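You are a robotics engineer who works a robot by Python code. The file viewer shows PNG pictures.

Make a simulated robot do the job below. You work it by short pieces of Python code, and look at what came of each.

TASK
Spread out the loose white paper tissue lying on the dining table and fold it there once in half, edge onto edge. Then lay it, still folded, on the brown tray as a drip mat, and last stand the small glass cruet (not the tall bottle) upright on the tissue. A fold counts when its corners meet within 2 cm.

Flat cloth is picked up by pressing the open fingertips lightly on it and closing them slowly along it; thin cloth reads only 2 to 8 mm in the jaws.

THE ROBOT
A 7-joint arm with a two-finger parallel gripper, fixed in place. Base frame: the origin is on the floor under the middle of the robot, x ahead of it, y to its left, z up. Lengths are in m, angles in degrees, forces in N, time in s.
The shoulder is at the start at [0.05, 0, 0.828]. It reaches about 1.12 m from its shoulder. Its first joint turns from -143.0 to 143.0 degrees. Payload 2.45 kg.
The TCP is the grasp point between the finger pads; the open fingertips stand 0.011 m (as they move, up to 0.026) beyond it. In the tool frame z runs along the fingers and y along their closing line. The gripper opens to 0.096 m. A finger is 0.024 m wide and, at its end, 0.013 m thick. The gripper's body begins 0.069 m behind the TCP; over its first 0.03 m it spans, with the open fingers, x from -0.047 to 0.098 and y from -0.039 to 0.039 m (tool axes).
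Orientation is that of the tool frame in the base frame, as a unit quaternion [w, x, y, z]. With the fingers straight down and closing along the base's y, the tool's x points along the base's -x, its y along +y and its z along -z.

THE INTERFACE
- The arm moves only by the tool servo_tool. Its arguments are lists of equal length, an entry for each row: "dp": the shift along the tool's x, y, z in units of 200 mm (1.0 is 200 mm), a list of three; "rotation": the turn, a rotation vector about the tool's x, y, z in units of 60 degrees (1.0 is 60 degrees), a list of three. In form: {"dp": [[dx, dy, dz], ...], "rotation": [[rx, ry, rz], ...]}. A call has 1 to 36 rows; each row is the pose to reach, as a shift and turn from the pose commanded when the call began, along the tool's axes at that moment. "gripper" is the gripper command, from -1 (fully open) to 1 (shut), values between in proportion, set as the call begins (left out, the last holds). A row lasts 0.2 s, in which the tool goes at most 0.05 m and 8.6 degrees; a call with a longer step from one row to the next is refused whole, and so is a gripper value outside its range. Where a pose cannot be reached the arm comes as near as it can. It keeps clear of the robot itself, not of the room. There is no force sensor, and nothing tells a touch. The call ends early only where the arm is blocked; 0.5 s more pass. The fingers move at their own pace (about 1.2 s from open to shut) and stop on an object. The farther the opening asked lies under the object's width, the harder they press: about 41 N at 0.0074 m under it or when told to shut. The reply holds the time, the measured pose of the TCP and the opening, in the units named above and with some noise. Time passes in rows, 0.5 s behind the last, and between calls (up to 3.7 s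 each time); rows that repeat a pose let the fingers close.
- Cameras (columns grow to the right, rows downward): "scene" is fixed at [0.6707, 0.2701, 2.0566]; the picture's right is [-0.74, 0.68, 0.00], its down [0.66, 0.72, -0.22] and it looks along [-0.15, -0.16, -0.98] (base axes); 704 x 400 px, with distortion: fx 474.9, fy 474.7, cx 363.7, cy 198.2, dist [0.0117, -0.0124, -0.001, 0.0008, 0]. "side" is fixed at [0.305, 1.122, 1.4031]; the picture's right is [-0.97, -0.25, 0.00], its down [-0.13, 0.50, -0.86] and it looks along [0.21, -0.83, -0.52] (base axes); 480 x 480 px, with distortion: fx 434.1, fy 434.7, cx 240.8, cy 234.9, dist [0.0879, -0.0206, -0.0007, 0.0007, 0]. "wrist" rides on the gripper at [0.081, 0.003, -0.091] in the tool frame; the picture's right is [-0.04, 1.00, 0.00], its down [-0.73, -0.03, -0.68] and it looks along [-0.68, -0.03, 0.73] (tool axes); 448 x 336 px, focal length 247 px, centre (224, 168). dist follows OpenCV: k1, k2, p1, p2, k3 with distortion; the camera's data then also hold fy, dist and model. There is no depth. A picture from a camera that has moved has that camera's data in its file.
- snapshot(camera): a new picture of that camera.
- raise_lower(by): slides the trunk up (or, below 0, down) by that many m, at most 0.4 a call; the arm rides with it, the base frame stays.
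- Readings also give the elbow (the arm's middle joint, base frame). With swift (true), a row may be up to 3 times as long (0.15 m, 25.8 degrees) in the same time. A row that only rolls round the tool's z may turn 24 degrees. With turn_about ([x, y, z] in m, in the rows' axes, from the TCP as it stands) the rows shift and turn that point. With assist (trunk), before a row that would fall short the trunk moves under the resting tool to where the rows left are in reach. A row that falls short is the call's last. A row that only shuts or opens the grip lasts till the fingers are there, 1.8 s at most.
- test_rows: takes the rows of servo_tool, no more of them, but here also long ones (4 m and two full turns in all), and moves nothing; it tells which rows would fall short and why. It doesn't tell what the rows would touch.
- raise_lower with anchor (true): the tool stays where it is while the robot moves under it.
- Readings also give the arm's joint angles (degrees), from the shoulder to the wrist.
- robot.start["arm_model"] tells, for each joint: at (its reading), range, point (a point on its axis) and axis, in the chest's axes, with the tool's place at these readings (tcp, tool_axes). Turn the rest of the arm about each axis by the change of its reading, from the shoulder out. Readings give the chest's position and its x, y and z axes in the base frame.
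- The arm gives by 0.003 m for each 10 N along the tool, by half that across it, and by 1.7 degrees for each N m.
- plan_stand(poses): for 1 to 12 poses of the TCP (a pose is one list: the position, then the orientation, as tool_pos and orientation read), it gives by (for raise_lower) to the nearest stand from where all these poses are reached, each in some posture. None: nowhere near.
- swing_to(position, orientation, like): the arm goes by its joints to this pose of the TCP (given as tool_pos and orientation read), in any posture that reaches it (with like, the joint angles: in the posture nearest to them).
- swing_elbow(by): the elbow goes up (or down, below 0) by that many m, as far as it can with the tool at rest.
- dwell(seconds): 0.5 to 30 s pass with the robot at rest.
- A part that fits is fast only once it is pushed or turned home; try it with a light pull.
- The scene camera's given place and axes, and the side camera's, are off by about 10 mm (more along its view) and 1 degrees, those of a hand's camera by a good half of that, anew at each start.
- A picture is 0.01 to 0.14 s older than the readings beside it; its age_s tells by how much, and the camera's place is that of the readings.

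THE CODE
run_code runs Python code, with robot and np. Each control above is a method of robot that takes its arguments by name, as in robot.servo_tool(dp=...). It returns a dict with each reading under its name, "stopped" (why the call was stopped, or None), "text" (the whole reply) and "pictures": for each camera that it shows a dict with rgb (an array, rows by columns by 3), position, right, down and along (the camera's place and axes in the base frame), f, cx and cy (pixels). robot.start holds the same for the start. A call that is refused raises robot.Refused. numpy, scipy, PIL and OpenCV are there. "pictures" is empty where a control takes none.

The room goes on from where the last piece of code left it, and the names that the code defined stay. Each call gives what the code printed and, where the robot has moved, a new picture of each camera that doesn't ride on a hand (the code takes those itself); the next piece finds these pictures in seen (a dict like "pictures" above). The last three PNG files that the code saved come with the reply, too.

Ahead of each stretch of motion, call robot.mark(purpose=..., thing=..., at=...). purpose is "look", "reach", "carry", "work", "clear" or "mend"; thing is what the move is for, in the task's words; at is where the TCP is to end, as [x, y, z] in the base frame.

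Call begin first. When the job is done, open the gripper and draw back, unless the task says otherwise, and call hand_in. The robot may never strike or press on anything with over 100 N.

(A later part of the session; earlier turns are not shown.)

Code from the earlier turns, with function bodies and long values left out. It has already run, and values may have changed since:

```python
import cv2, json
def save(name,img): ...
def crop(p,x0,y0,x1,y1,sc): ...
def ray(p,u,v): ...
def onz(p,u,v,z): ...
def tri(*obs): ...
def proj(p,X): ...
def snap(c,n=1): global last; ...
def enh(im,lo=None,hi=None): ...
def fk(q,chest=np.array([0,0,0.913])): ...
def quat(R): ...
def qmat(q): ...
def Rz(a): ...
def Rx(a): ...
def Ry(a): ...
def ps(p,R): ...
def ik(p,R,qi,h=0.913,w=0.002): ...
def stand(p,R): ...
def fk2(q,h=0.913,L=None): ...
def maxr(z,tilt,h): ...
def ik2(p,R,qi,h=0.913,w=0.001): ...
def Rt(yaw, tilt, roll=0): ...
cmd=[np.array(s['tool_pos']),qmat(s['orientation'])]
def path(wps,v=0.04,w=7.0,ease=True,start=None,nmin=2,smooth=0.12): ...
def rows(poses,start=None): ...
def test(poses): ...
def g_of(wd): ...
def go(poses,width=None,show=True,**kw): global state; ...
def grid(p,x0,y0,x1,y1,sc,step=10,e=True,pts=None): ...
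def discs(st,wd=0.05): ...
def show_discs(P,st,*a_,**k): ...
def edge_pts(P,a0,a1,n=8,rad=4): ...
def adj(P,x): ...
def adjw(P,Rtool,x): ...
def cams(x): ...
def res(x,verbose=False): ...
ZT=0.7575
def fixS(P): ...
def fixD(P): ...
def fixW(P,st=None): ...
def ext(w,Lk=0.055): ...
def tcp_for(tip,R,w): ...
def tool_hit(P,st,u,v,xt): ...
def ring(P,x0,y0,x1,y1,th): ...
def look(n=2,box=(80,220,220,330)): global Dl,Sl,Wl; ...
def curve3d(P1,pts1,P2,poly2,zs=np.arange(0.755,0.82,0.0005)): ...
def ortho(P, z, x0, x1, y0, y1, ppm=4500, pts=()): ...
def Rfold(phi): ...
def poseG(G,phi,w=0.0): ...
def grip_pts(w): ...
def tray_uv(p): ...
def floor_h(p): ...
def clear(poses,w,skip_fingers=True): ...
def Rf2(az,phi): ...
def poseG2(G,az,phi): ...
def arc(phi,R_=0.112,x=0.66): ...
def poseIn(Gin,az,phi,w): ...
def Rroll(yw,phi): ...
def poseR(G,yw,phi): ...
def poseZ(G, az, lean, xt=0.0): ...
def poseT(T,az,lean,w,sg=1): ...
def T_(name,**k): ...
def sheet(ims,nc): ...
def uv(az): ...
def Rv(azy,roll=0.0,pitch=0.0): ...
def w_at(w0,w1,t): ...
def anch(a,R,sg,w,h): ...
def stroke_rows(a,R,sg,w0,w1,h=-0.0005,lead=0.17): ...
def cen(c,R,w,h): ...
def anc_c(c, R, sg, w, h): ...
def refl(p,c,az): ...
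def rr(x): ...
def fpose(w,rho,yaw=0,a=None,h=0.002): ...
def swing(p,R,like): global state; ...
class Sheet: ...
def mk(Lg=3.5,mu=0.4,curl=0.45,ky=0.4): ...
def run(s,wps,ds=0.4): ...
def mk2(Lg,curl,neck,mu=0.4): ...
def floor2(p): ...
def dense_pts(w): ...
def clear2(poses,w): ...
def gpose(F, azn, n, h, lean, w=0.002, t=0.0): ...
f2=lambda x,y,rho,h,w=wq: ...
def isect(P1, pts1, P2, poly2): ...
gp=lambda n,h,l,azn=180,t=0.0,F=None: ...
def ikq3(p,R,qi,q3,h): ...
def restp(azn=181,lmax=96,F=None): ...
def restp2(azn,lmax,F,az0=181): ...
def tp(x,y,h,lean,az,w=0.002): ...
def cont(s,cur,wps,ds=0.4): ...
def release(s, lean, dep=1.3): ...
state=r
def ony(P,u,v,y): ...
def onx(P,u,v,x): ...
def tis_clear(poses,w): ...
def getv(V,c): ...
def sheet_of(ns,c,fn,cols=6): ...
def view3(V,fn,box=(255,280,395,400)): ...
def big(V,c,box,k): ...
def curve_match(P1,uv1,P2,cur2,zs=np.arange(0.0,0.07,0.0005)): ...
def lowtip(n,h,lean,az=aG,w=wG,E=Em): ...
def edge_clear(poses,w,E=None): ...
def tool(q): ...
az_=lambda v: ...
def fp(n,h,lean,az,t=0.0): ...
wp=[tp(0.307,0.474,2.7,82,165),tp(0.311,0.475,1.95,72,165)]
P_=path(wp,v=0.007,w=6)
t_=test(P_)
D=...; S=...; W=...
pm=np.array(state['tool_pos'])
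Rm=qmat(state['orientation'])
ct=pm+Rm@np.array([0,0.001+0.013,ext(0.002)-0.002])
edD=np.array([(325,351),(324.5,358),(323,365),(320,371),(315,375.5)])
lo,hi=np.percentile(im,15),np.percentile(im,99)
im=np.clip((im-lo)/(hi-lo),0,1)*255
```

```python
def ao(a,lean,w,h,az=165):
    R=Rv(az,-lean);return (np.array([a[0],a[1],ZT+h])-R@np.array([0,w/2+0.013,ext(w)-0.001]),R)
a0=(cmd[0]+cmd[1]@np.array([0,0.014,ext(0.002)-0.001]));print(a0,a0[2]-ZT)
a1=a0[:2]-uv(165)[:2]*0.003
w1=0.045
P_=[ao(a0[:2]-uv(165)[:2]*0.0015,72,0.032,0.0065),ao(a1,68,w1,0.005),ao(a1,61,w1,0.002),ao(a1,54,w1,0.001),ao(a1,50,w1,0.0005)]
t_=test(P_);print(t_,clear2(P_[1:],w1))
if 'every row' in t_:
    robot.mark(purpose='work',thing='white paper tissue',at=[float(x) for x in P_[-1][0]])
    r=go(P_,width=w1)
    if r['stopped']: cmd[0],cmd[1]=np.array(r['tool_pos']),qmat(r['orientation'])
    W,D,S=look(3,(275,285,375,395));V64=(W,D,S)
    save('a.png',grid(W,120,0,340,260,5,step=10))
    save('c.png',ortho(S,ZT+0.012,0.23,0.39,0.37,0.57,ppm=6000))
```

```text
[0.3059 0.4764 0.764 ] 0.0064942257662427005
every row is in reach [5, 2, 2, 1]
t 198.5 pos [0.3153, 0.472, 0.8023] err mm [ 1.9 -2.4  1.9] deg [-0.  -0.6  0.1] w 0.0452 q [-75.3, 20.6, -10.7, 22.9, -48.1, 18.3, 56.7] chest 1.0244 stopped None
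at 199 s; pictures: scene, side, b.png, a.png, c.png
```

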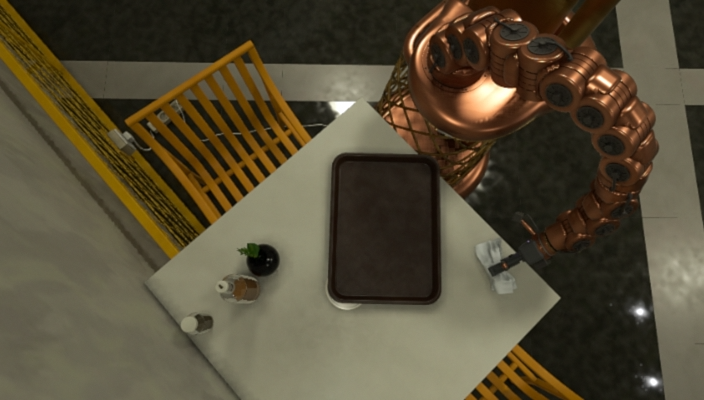

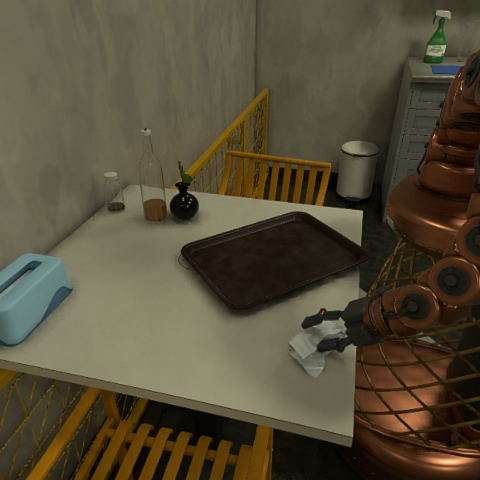

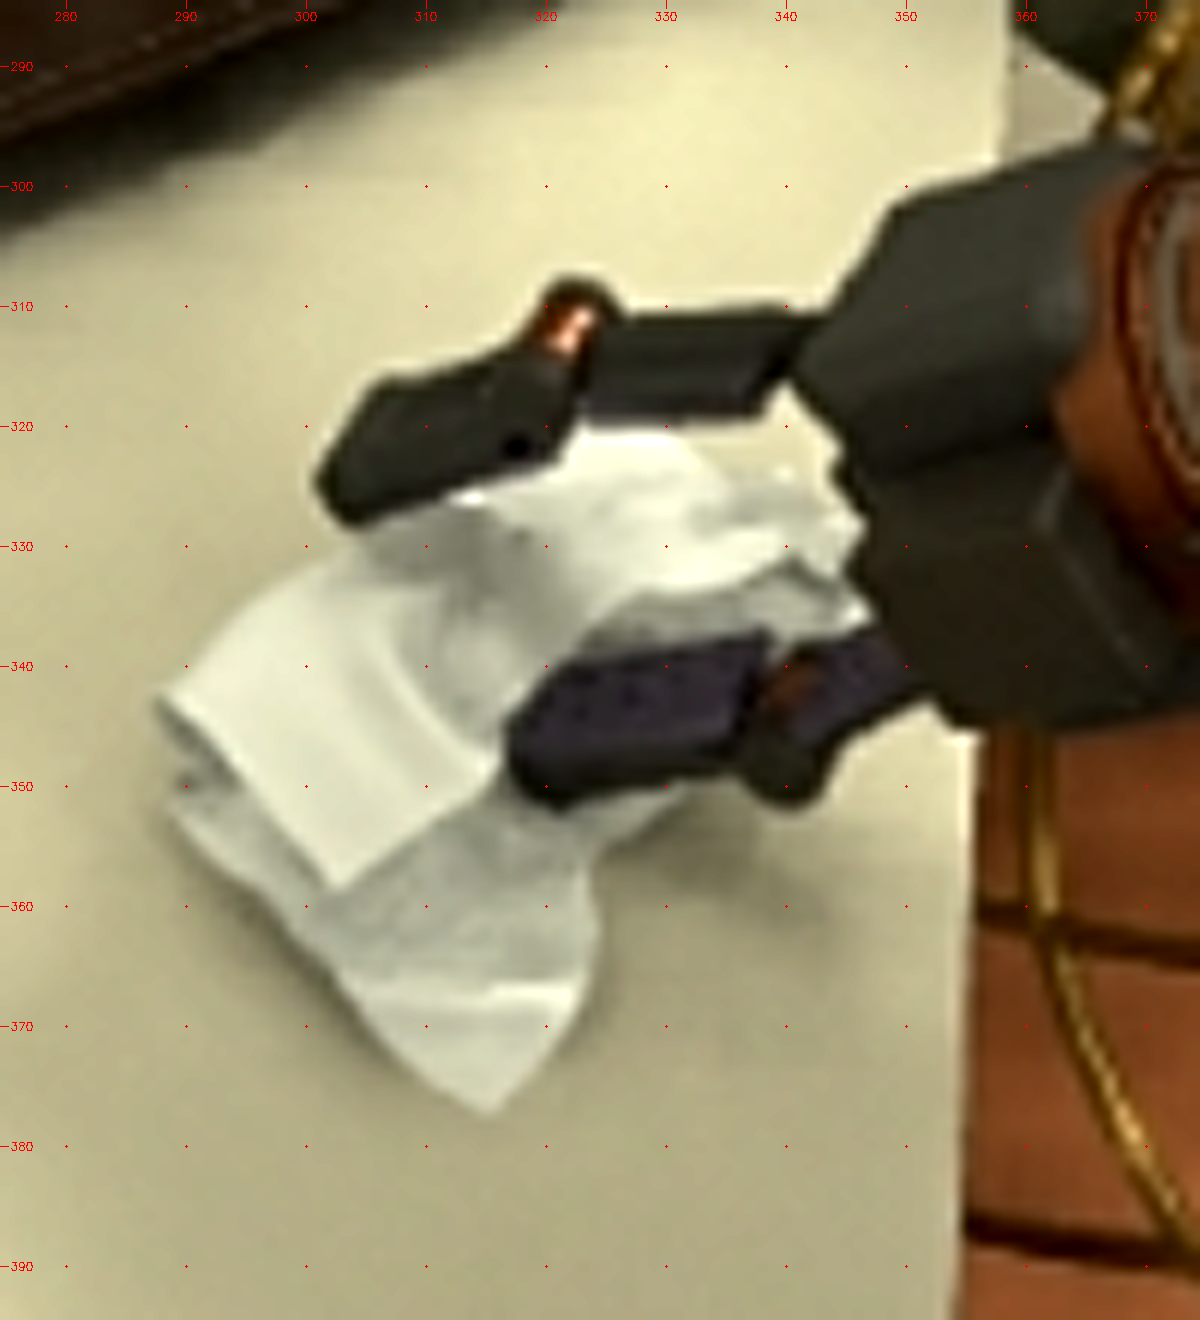

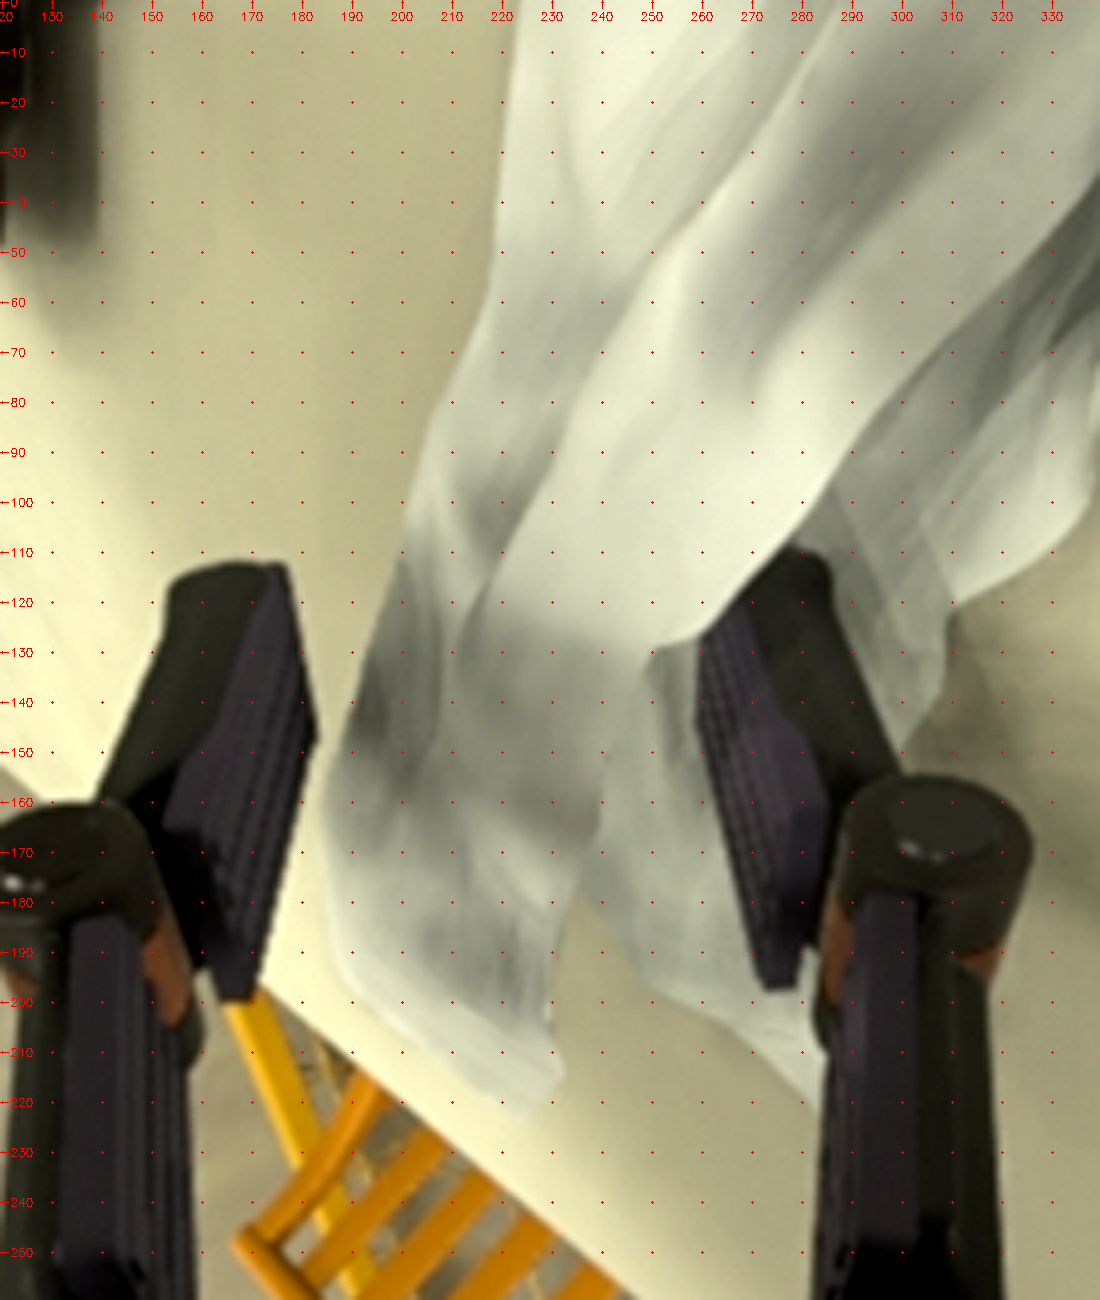

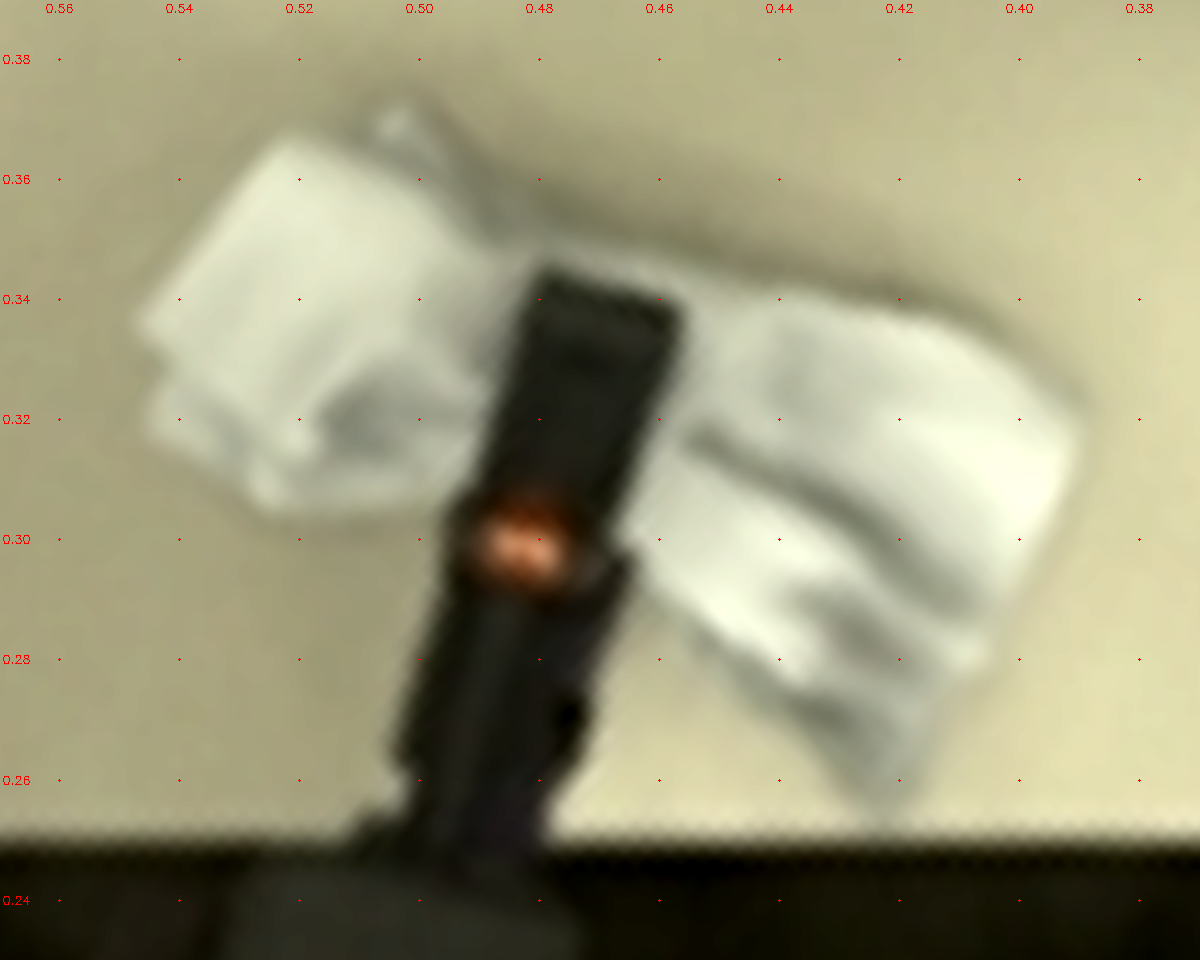

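```python
print(state['text'])
pm=np.array(state['tool_pos']);Rm=qmat(state['orientation'])
an=pm+Rm@np.array([0,0.0226+0.013,ext(0.045)-0.001]);print('anchor outer edge',an,an[2]-ZT)
def nt(q,az=165): return (round((q-an)[:2]@uv(az)[:2]*1000),round((q-an)[:2]@uv(az-90)[:2]*1000),round((q[2]-ZT)*1000))
W,D,S=V64
def toS(x,y,h=0.012): return tuple(proj(S,np.array([x,y,ZT+h]))[0])
B=T_('B',D=(302.5,358.7),S=toS(0.336,0.547),W=(225,223));C=onz(D,315,377,ZT+0.003);print('C',C)
kB=T_('Bknee',D=(287.5,343),S=toS(0.367,0.522));kk=T_('ABkink',D=(316,348.5),W=(232,215));lp=T_('Bloop',D=(289,351),S=toS(0.373,0.503))
print([nt(q) for q in (B,C,kB,kk,lp)])
edD=np.array([(316,348.5),(316.5,344),(321,339.5),(325,335),(329,333.5),(335,333.5),(340.5,331),(345,333)])
for e in [(229,195),(234,178),(240,162),(245,140),(250,130),(260,126),(275,110),(290,90),(305,72),(325,52)]:
    q,d,r=curve_match(W,e,D,edD);print('AB',e,nt(q),round(d,2),np.round(r,3))
def onn(P,u,v,n):
    o=P['position'];d=onz(P,u,v,ZT)-o;t=(n/1000-(o-an)[:2]@uv(165)[:2])/(d[:2]@uv(165)[:2]);return o+t*d
for e in [(184,162),(191,138),(200,108),(206,83),(217,60),(221,20)]:
    print('sil',e,[nt(onn(W,*e,n)) for n in (-28,-35,-42)])
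for x,y in [(0.355,0.483),(0.349,0.468),(0.345,0.452),(0.342,0.435),(0.337,0.413),(0.32,0.388)]:
    print('outline',[nt(onz(S,*toS(x,y),ZT+h)) for h in (0.008,0.02)])
for nm,v_ in (('free inner',[0,-0.0226,ext(0.045)]),('free outer',[0,-0.0356,ext(0.045)]),('anchor inner',[0,0.0226,ext(0.045)])): print(nm,nt(pm+Rm@np.array(v_)))
save('a.png',grid(W,0,0,448,336,3,step=20))
```

```text
time_s: 198.5
tool_pos: [0.3153, 0.472, 0.8023]
orientation: [0.261, -0.551, 0.717, -0.338]
width: 0.0452
joint angles: [-75.3, 20.6, -10.7, 22.9, -48.1, 18.3, 56.7]
elbow: [0.0744, 0.4385, 1.1738]
joints allow a turn about the tool's z of: [130.0, -230.0]
trunk travel left (down, up): [-0.598, 0.042]
chest position: [-0.0001, 0.0006, 1.0244]
chest axes: [[1.0, 0.0, 0.0], [0.0, 1.0, -0.0001], [0.0, 0.0001, 1.0]]
anchor outer edge [0.3111 0.4732 0.7598] 0.0023098439442518215
B [0.3422 0.5427 0.7933] h 36 [1.9 0.5 1.8]
C [0.3152 0.5512 0.7605]
Bknee [0.3734 0.5171 0.797 ] h 39 [0. 0.]
ABkink [0.3209 0.518  0.7991] h 42 [1.3 1.3]
Bloop [0.3713 0.5039 0.7636] h 6 [0.3 0.3]
[(-12, 75, 36), (16, 76, 3), (-49, 58, 39), (2, 46, 42), (-50, 45, 6)]
AB (229, 195) (9, 13, 51) 0.08 [0.047 0.052]
AB (234, 178) (6, 8, 44) 0.25 [0.042 0.046]
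AB (240, 162) (4, 2, 39) 0.37 [0.036 0.04 ]
AB (245, 140) (1, -7, 32) 1.33 [0.03  0.034]
AB (250, 130) (0, -10, 28) 1.09 [0.026 0.03 ]
AB (260, 126) (-4, -6, 17) 0.06 [0.013 0.03 ]
AB (275, 110) (10, -24, 24) 0.05 [0.023 0.025]
AB (290, 90) (12, -32, 18) 0.11 [0.017 0.02 ]
AB (305, 72) (16, -39, 15) 0.15 [0.012 0.018]
AB (325, 52) (22, -49, 15) 0.12 [0.014 0.016]
sil (184, 162) [(-28, 14, 53), (-35, 21, 50), (-42, 28, 46)]
sil (191, 138) [(-28, 1, 46), (-35, 6, 42), (-42, 12, 38)]
sil (200, 108) [(-28, -15, 38), (-35, -10, 34), (-42, -5, 29)]
sil (206, 83) [(-28, -27, 33), (-35, -23, 28), (-42, -19, 23)]
sil (217, 60) [(-28, -36, 25), (-35, -33, 20), (-42, -30, 14)]
sil (221, 20) [(-28, -53, 22), (-35, -51, 16), (-42, -49, 10)]
outline [(-39, 21, 8), (-42, 20, 20)]
outline [(-37, 5, 8), (-40, 4, 20)]
outline [(-37, -11, 8), (-40, -12, 20)]
outline [(-39, -29, 8), (-42, -29, 20)]
outline [(-40, -51, 8), (-43, -52, 20)]
outline [(-30, -80, 8), (-33, -80, 20)]
free inner (-38, 0, 47)
free outer (-46, 0, 57)
anchor inner (-9, 0, 12)
at 199 s; pictures: a.png
```

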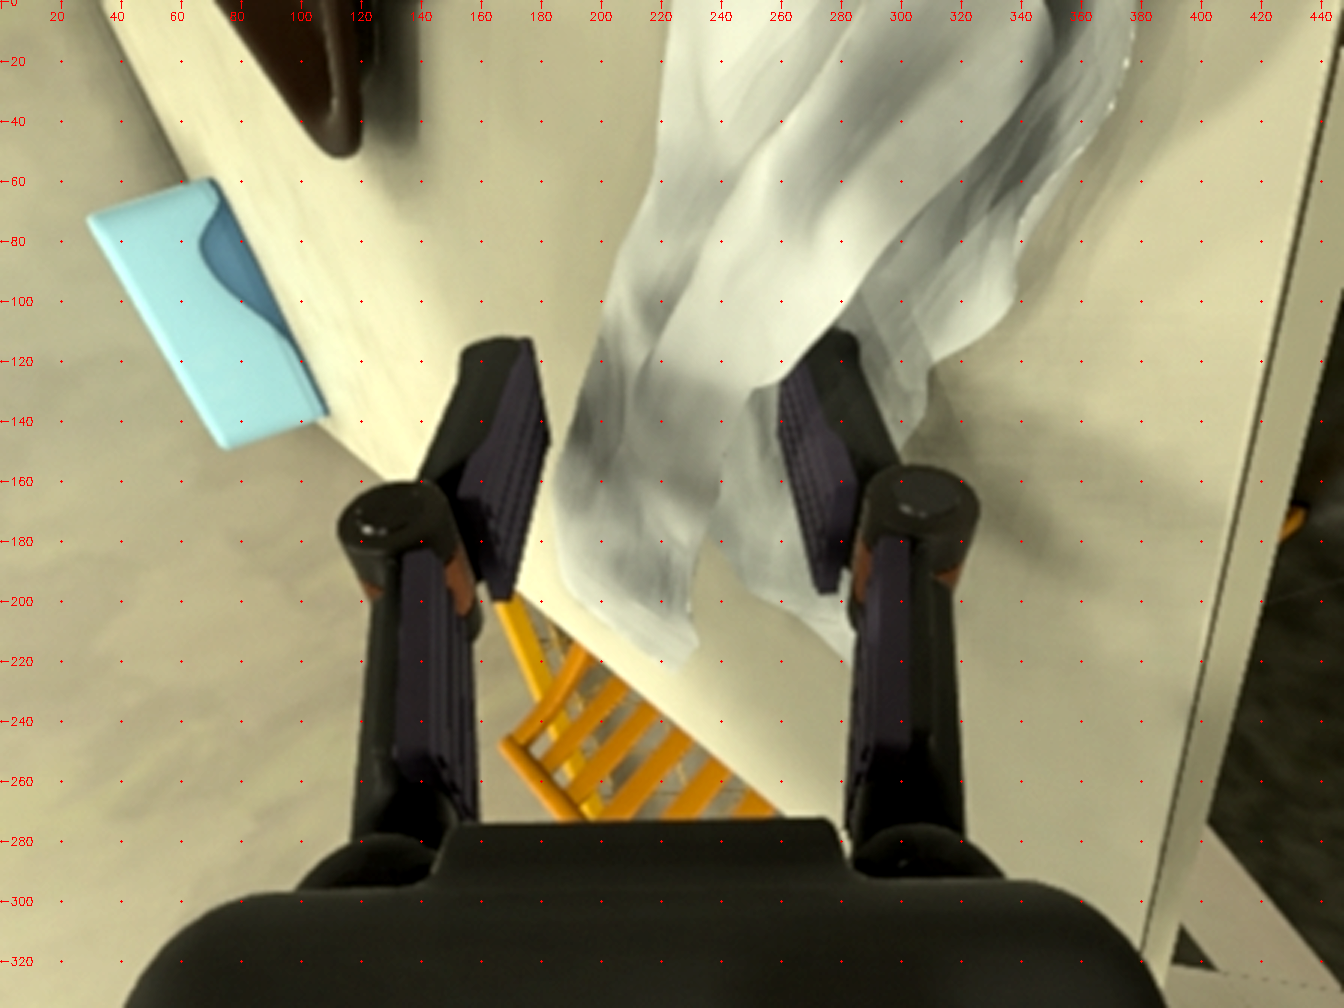

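```python
anC=np.array(a1)   # commanded anchor xy; the measured one is `an`
off=an[:2]-anC;print(off)
def fr(n,t,h,lean,w=0.045,az=165,sg=-1):
    a=an[:2]+uv(165)[:2]*n/1000+uv(75)[:2]*t/1000-off*0.5
    return anch(a,Rv(az,-lean),sg,w,h/1000-0.001)
wp=[fr(-39.5,0,47.5,46.5),fr(-35,1,43,39),fr(-31,2,35,29),fr(-26,3,25,16),fr(-21,4.5,13,0)]
P_=path(wp,v=0.008,w=7);t_=test(P_);print(len(P_),t_,clear2(P_,0.045))
print([nt(p+R@np.array([0,0.0355,ext(0.045)])) for p,R in P_])
if 'every row' in t_:
    robot.mark(purpose='work',thing='white paper tissue',at=[float(x) for x in P_[-1][0]])
    r=go(P_)
    if r['stopped']: cmd[0],cmd[1]=np.array(r['tool_pos']),qmat(r['orientation'])
    W,D,S=look(3,(275,285,375,395));V65=(W,D,S)
    save('c.png',ortho(S,ZT+0.012,0.23,0.39,0.37,0.57,ppm=6000))
```

```text
[ 0.0023 -0.0024]
10 every row is in reach [4, 6, 7, 7, 8, 9, 11, 12, 13, 14]
[(1, 1, 3), (4, 1, 5), (12, 2, 6), (19, 3, 6), (24, 3, 6), (29, 4, 7), (33, 4, 9), (36, 5, 10), (38, 5, 11), (38, 5, 12)]
t 201.6 pos [0.3119, 0.4775, 0.7951] err mm [ 2.2 -1.6  1. ] deg [ 0.1 -0.1  0. ] w 0.0452 q [-81.4, 16.8, 21.7, 21.3, -39.8, 14.4, 1.7] chest 1.0243 stopped None
at 202 s; pictures: scene, side, a.png, b.png, c.png
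```

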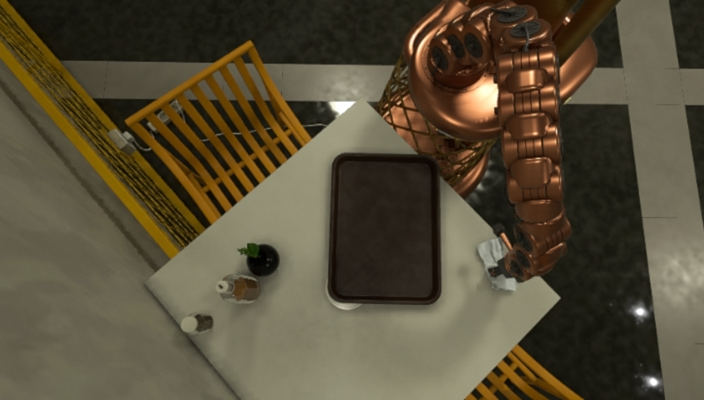

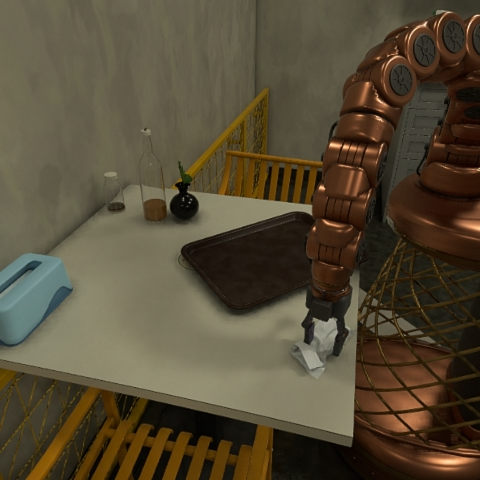

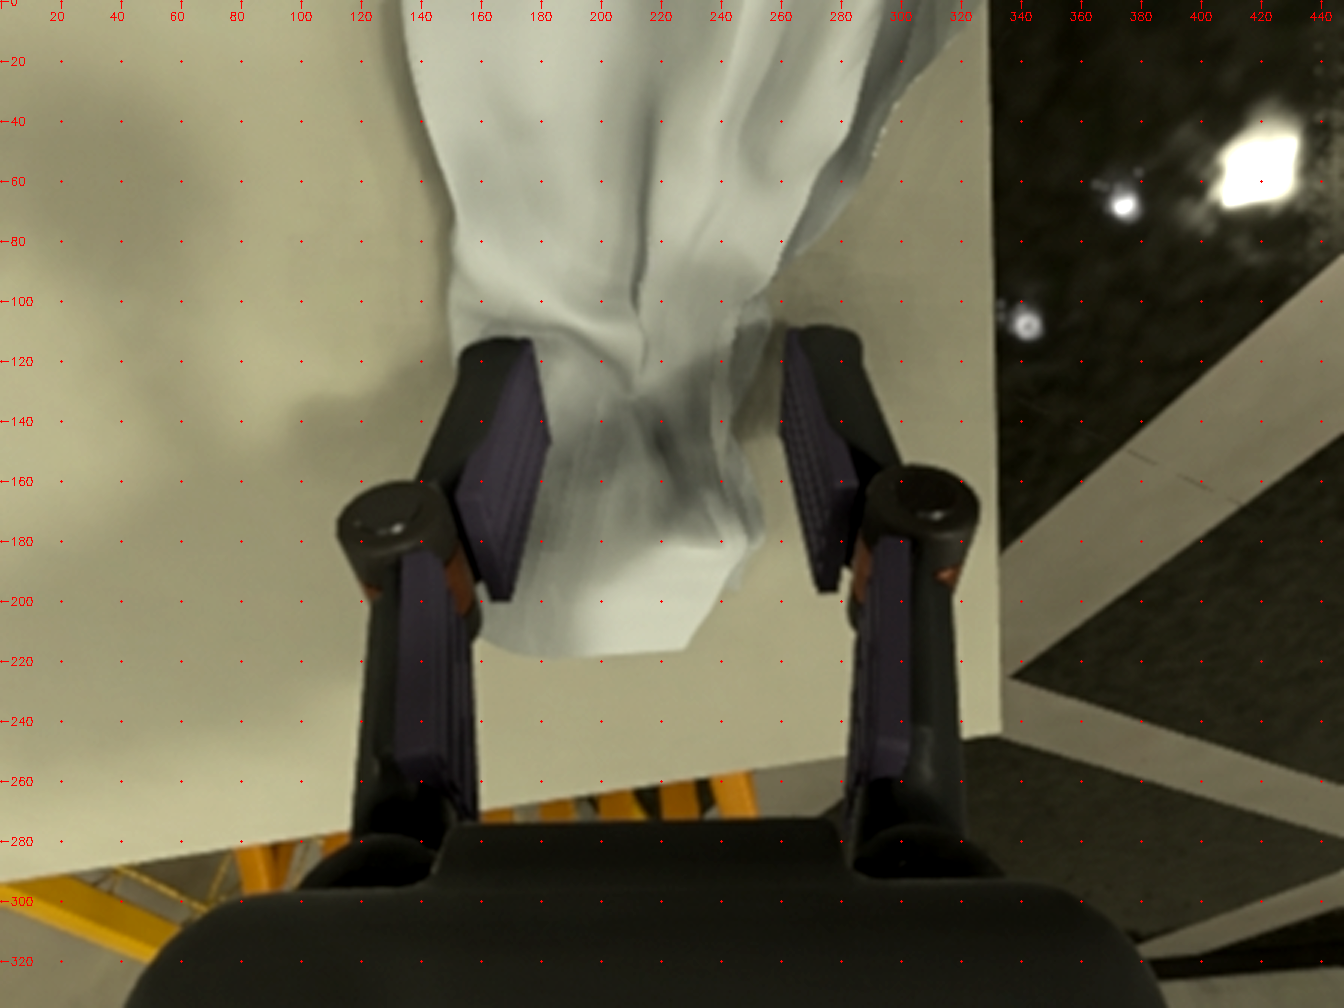

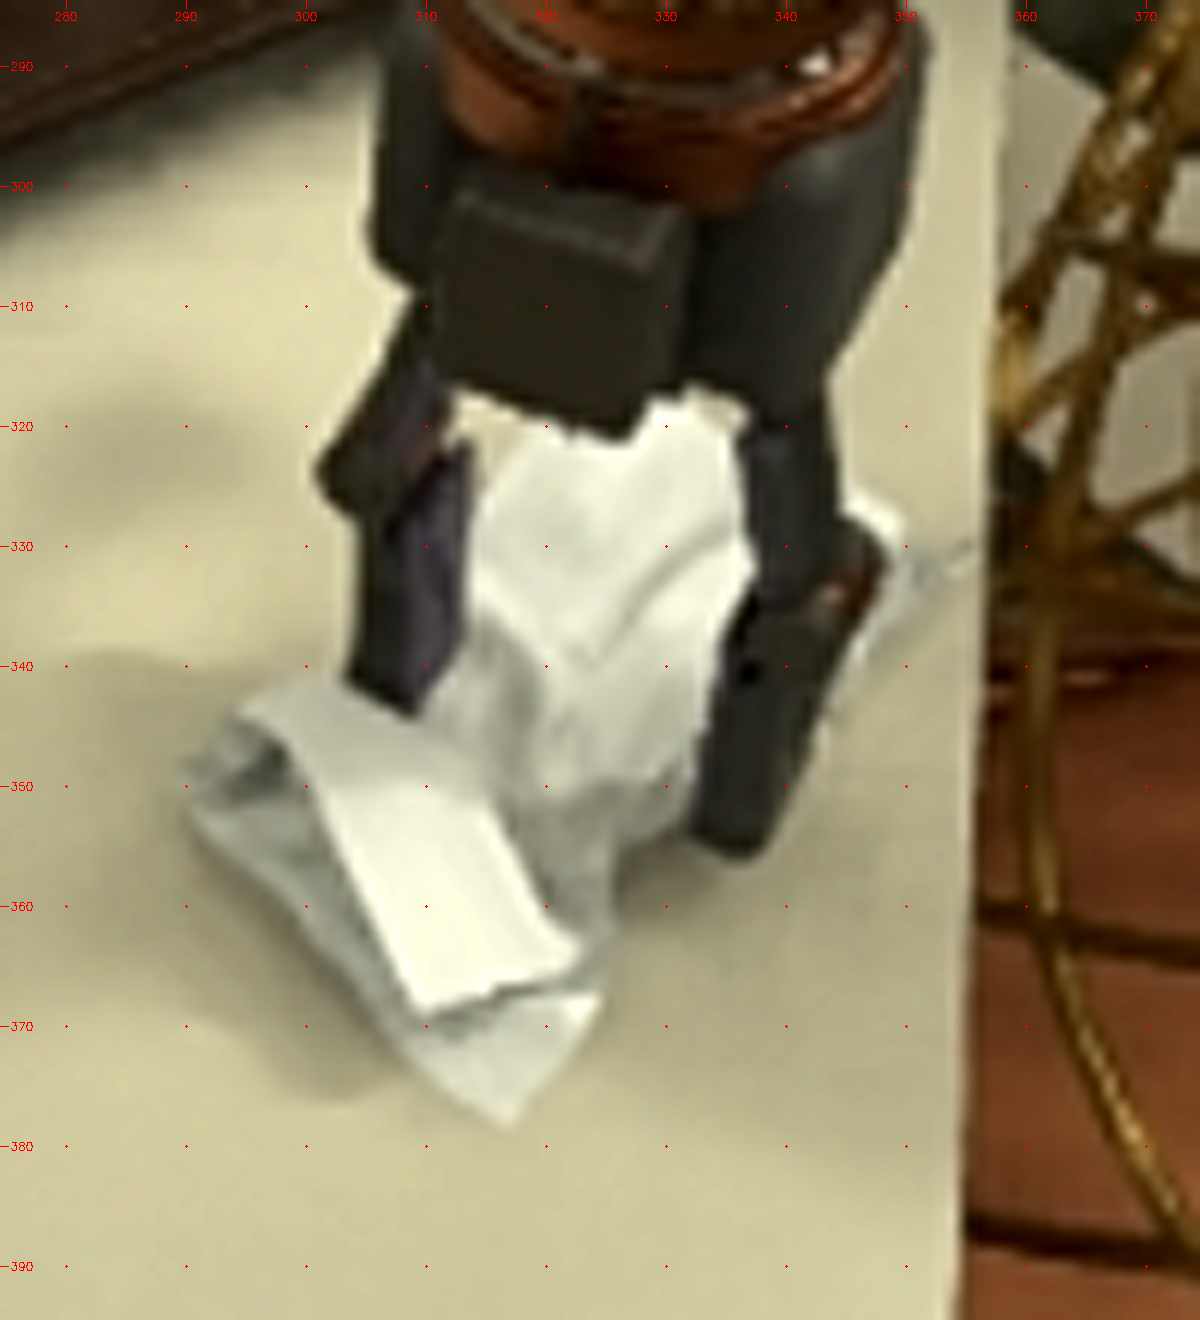

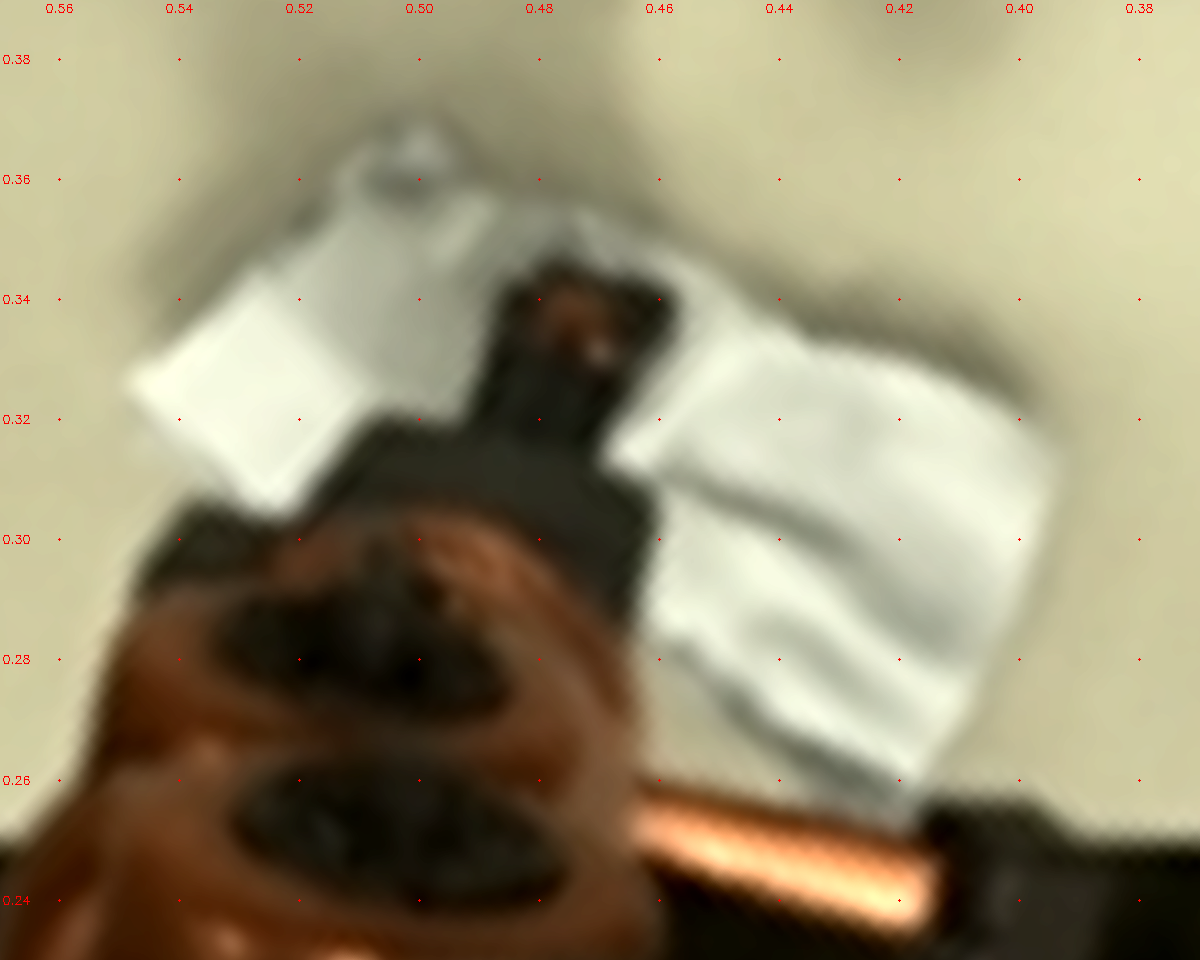

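```python
B=T_('B',D=(310,369),W=(228,216),S=toS(0.326,0.549));C=onz(D,316.7,378.3,ZT+0.002)
kk=T_('ABkink',D=(323,364),W=(249,180));Dd=T_('D',D=(356,329.7),S=toS(0.251,0.418));A=T_('A?',D=(349.7,329),S=toS(0.259,0.417))
T_('Bknee',D=(297,345),W=(180,219))
print('B',nt(B),'C',nt(C),'kink',nt(kk),'A',nt(A),'D',nt(Dd),np.linalg.norm(B-C))
for u,v in [(133,0),(137,30),(151,75),(149,105),(153,130)]: print('fold',(u,v),[nt(onz(W,u,v,ZT+h)) for h in (0.004,0.012)])
for u,v in [(290,0),(281,44),(268,68),(257,93),(245,103),(237,135),(240,160)]: print('AB',(u,v),[nt(onz(W,u,v,ZT+h)) for h in (0.008,0.014)])
for u,v in [(322,3),(300,35),(290,58),(262,87),(256,108),(245,140),(252,160),(254,178)]: print('CD',(u,v),[nt(onz(W,u,v,ZT+h)) for h in (0.003,0.008)])
pm=np.array(state['tool_pos']);Rm=qmat(state['orientation']);print('free inner',nt(pm+Rm@np.array([0,-0.0226,ext(0.045)])))
save('a.png',grid(W,120,0,340,240,5,step=10))
```

```text
B [0.3273 0.5485 0.7762] h 19 [1.7 1.4 0.9]
ABkink [0.305  0.5241 0.7688] h 11 [1. 1.]
D [0.2495 0.4177 0.7705] h 13 [1.7 1.7]
A? [0.2597 0.4171 0.7698] h 12 [0.6 0.6]
Bknee [0.3534 0.5179 0.7962] h 39 [2.1 2.1]
B (4, 77, 19) C (20, 77, 2) kink (19, 48, 11) A (35, -68, 12) D (45, -70, 13) 0.02303076961515194
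fold (133, 0) [(-35, -57, 4), (-32, -58, 12)]
fold (137, 30) [(-36, -45, 4), (-33, -47, 12)]
fold (151, 75) [(-35, -24, 4), (-32, -28, 12)]
fold (149, 105) [(-40, -7, 4), (-37, -12, 12)]
fold (153, 130) [(-41, 9, 4), (-38, 4, 12)]
AB (290, 0) [(32, -55, 8), (31, -56, 14)]
AB (281, 44) [(30, -38, 8), (29, -40, 14)]
AB (268, 68) [(25, -27, 8), (24, -30, 14)]
AB (257, 93) [(20, -14, 8), (20, -17, 14)]
AB (245, 103) [(14, -9, 8), (14, -12, 14)]
AB (237, 135) [(10, 12, 8), (10, 8, 14)]
AB (240, 160) [(12, 32, 8), (12, 27, 14)]
CD (322, 3) [(47, -53, 3), (45, -54, 8)]
CD (300, 35) [(40, -40, 3), (38, -42, 8)]
CD (290, 58) [(37, -30, 3), (35, -32, 8)]
CD (262, 87) [(24, -15, 3), (23, -18, 8)]
CD (256, 108) [(21, -3, 3), (20, -6, 8)]
CD (245, 140) [(15, 20, 3), (15, 16, 8)]
CD (252, 160) [(20, 37, 3), (20, 32, 8)]
CD (254, 178) [(23, 54, 3), (22, 49, 8)]
free inner (-22, 4, 13)
at 202 s; pictures: a.png
```

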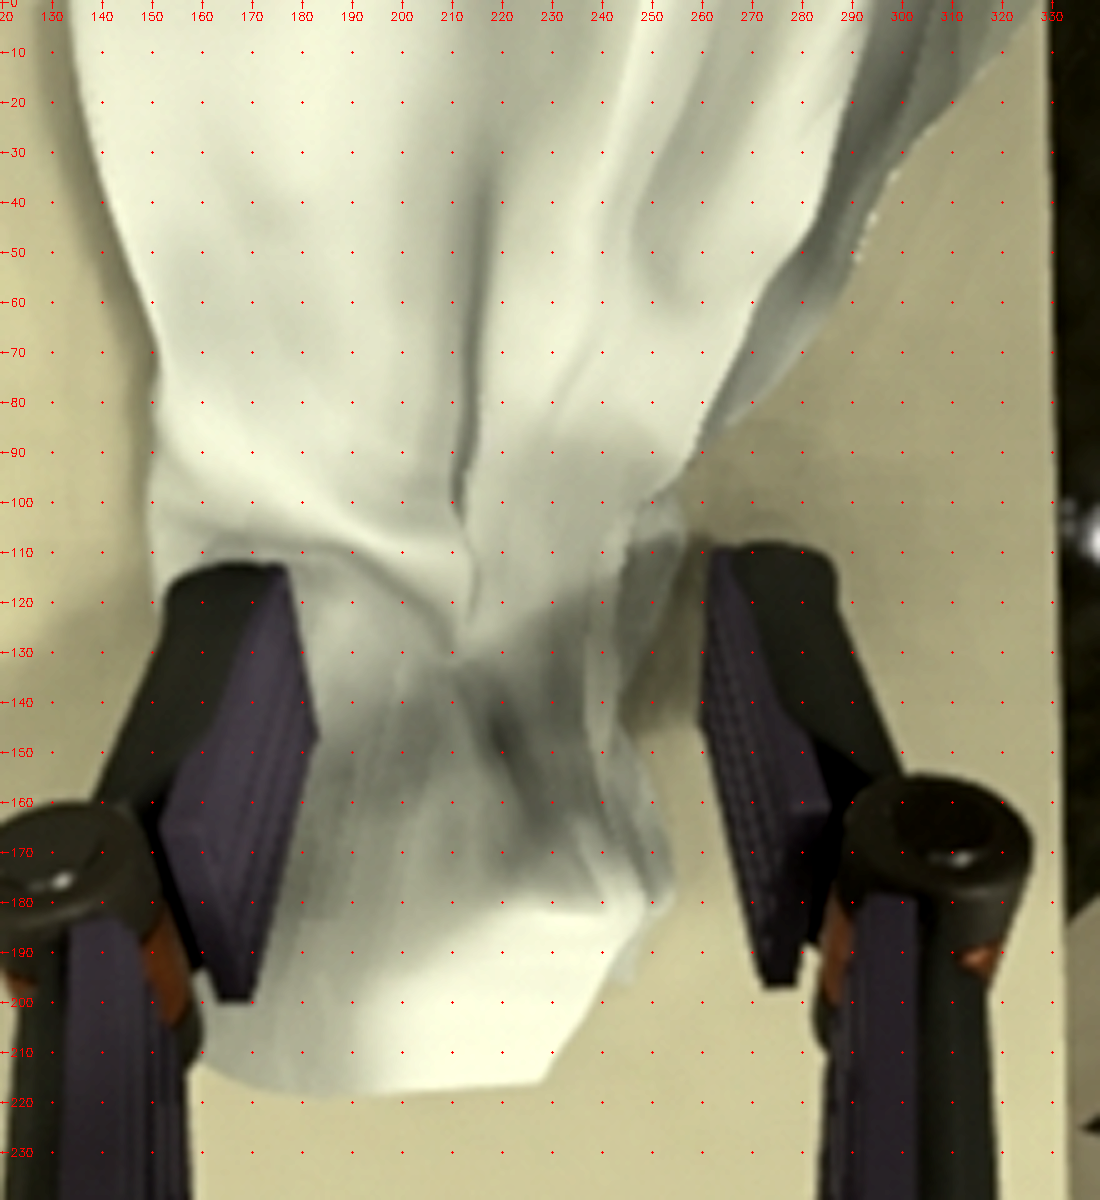

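```python
P_=[fr(-19.5,5,10,-1),fr(-18.5,5,6.5,-2),fr(-18,5,3.5,-3),fr(-18,5,1.5,-3),fr(-18,5,0.5,-3)]
print(test(P_),clear2(P_,0.045))
robot.mark(purpose='work',thing='white paper tissue',at=[float(x) for x in P_[-1][0]])
r=go(P_)
W,D,S=look(3,(275,285,375,395));V66=(W,D,S)
save('a.png',grid(W,100,0,340,240,5,step=10))
save('c.png',ortho(S,ZT+0.012,0.23,0.39,0.37,0.57,ppm=6000))
```

```text
every row is in reach [11, 7, 4, 2, 1]
t 202.9 pos [0.3093, 0.4784, 0.7871] err mm [ 1.1 -1.6  4.3] deg [-0.1 -0.6 -0.1] w 0.0455 q [-82.8, 17.2, 23.5, 20.6, -37.7, 14.6, -2.6] chest 1.0244 stopped None
at 203 s; pictures: scene, side, b.png, a.png, c.png
```

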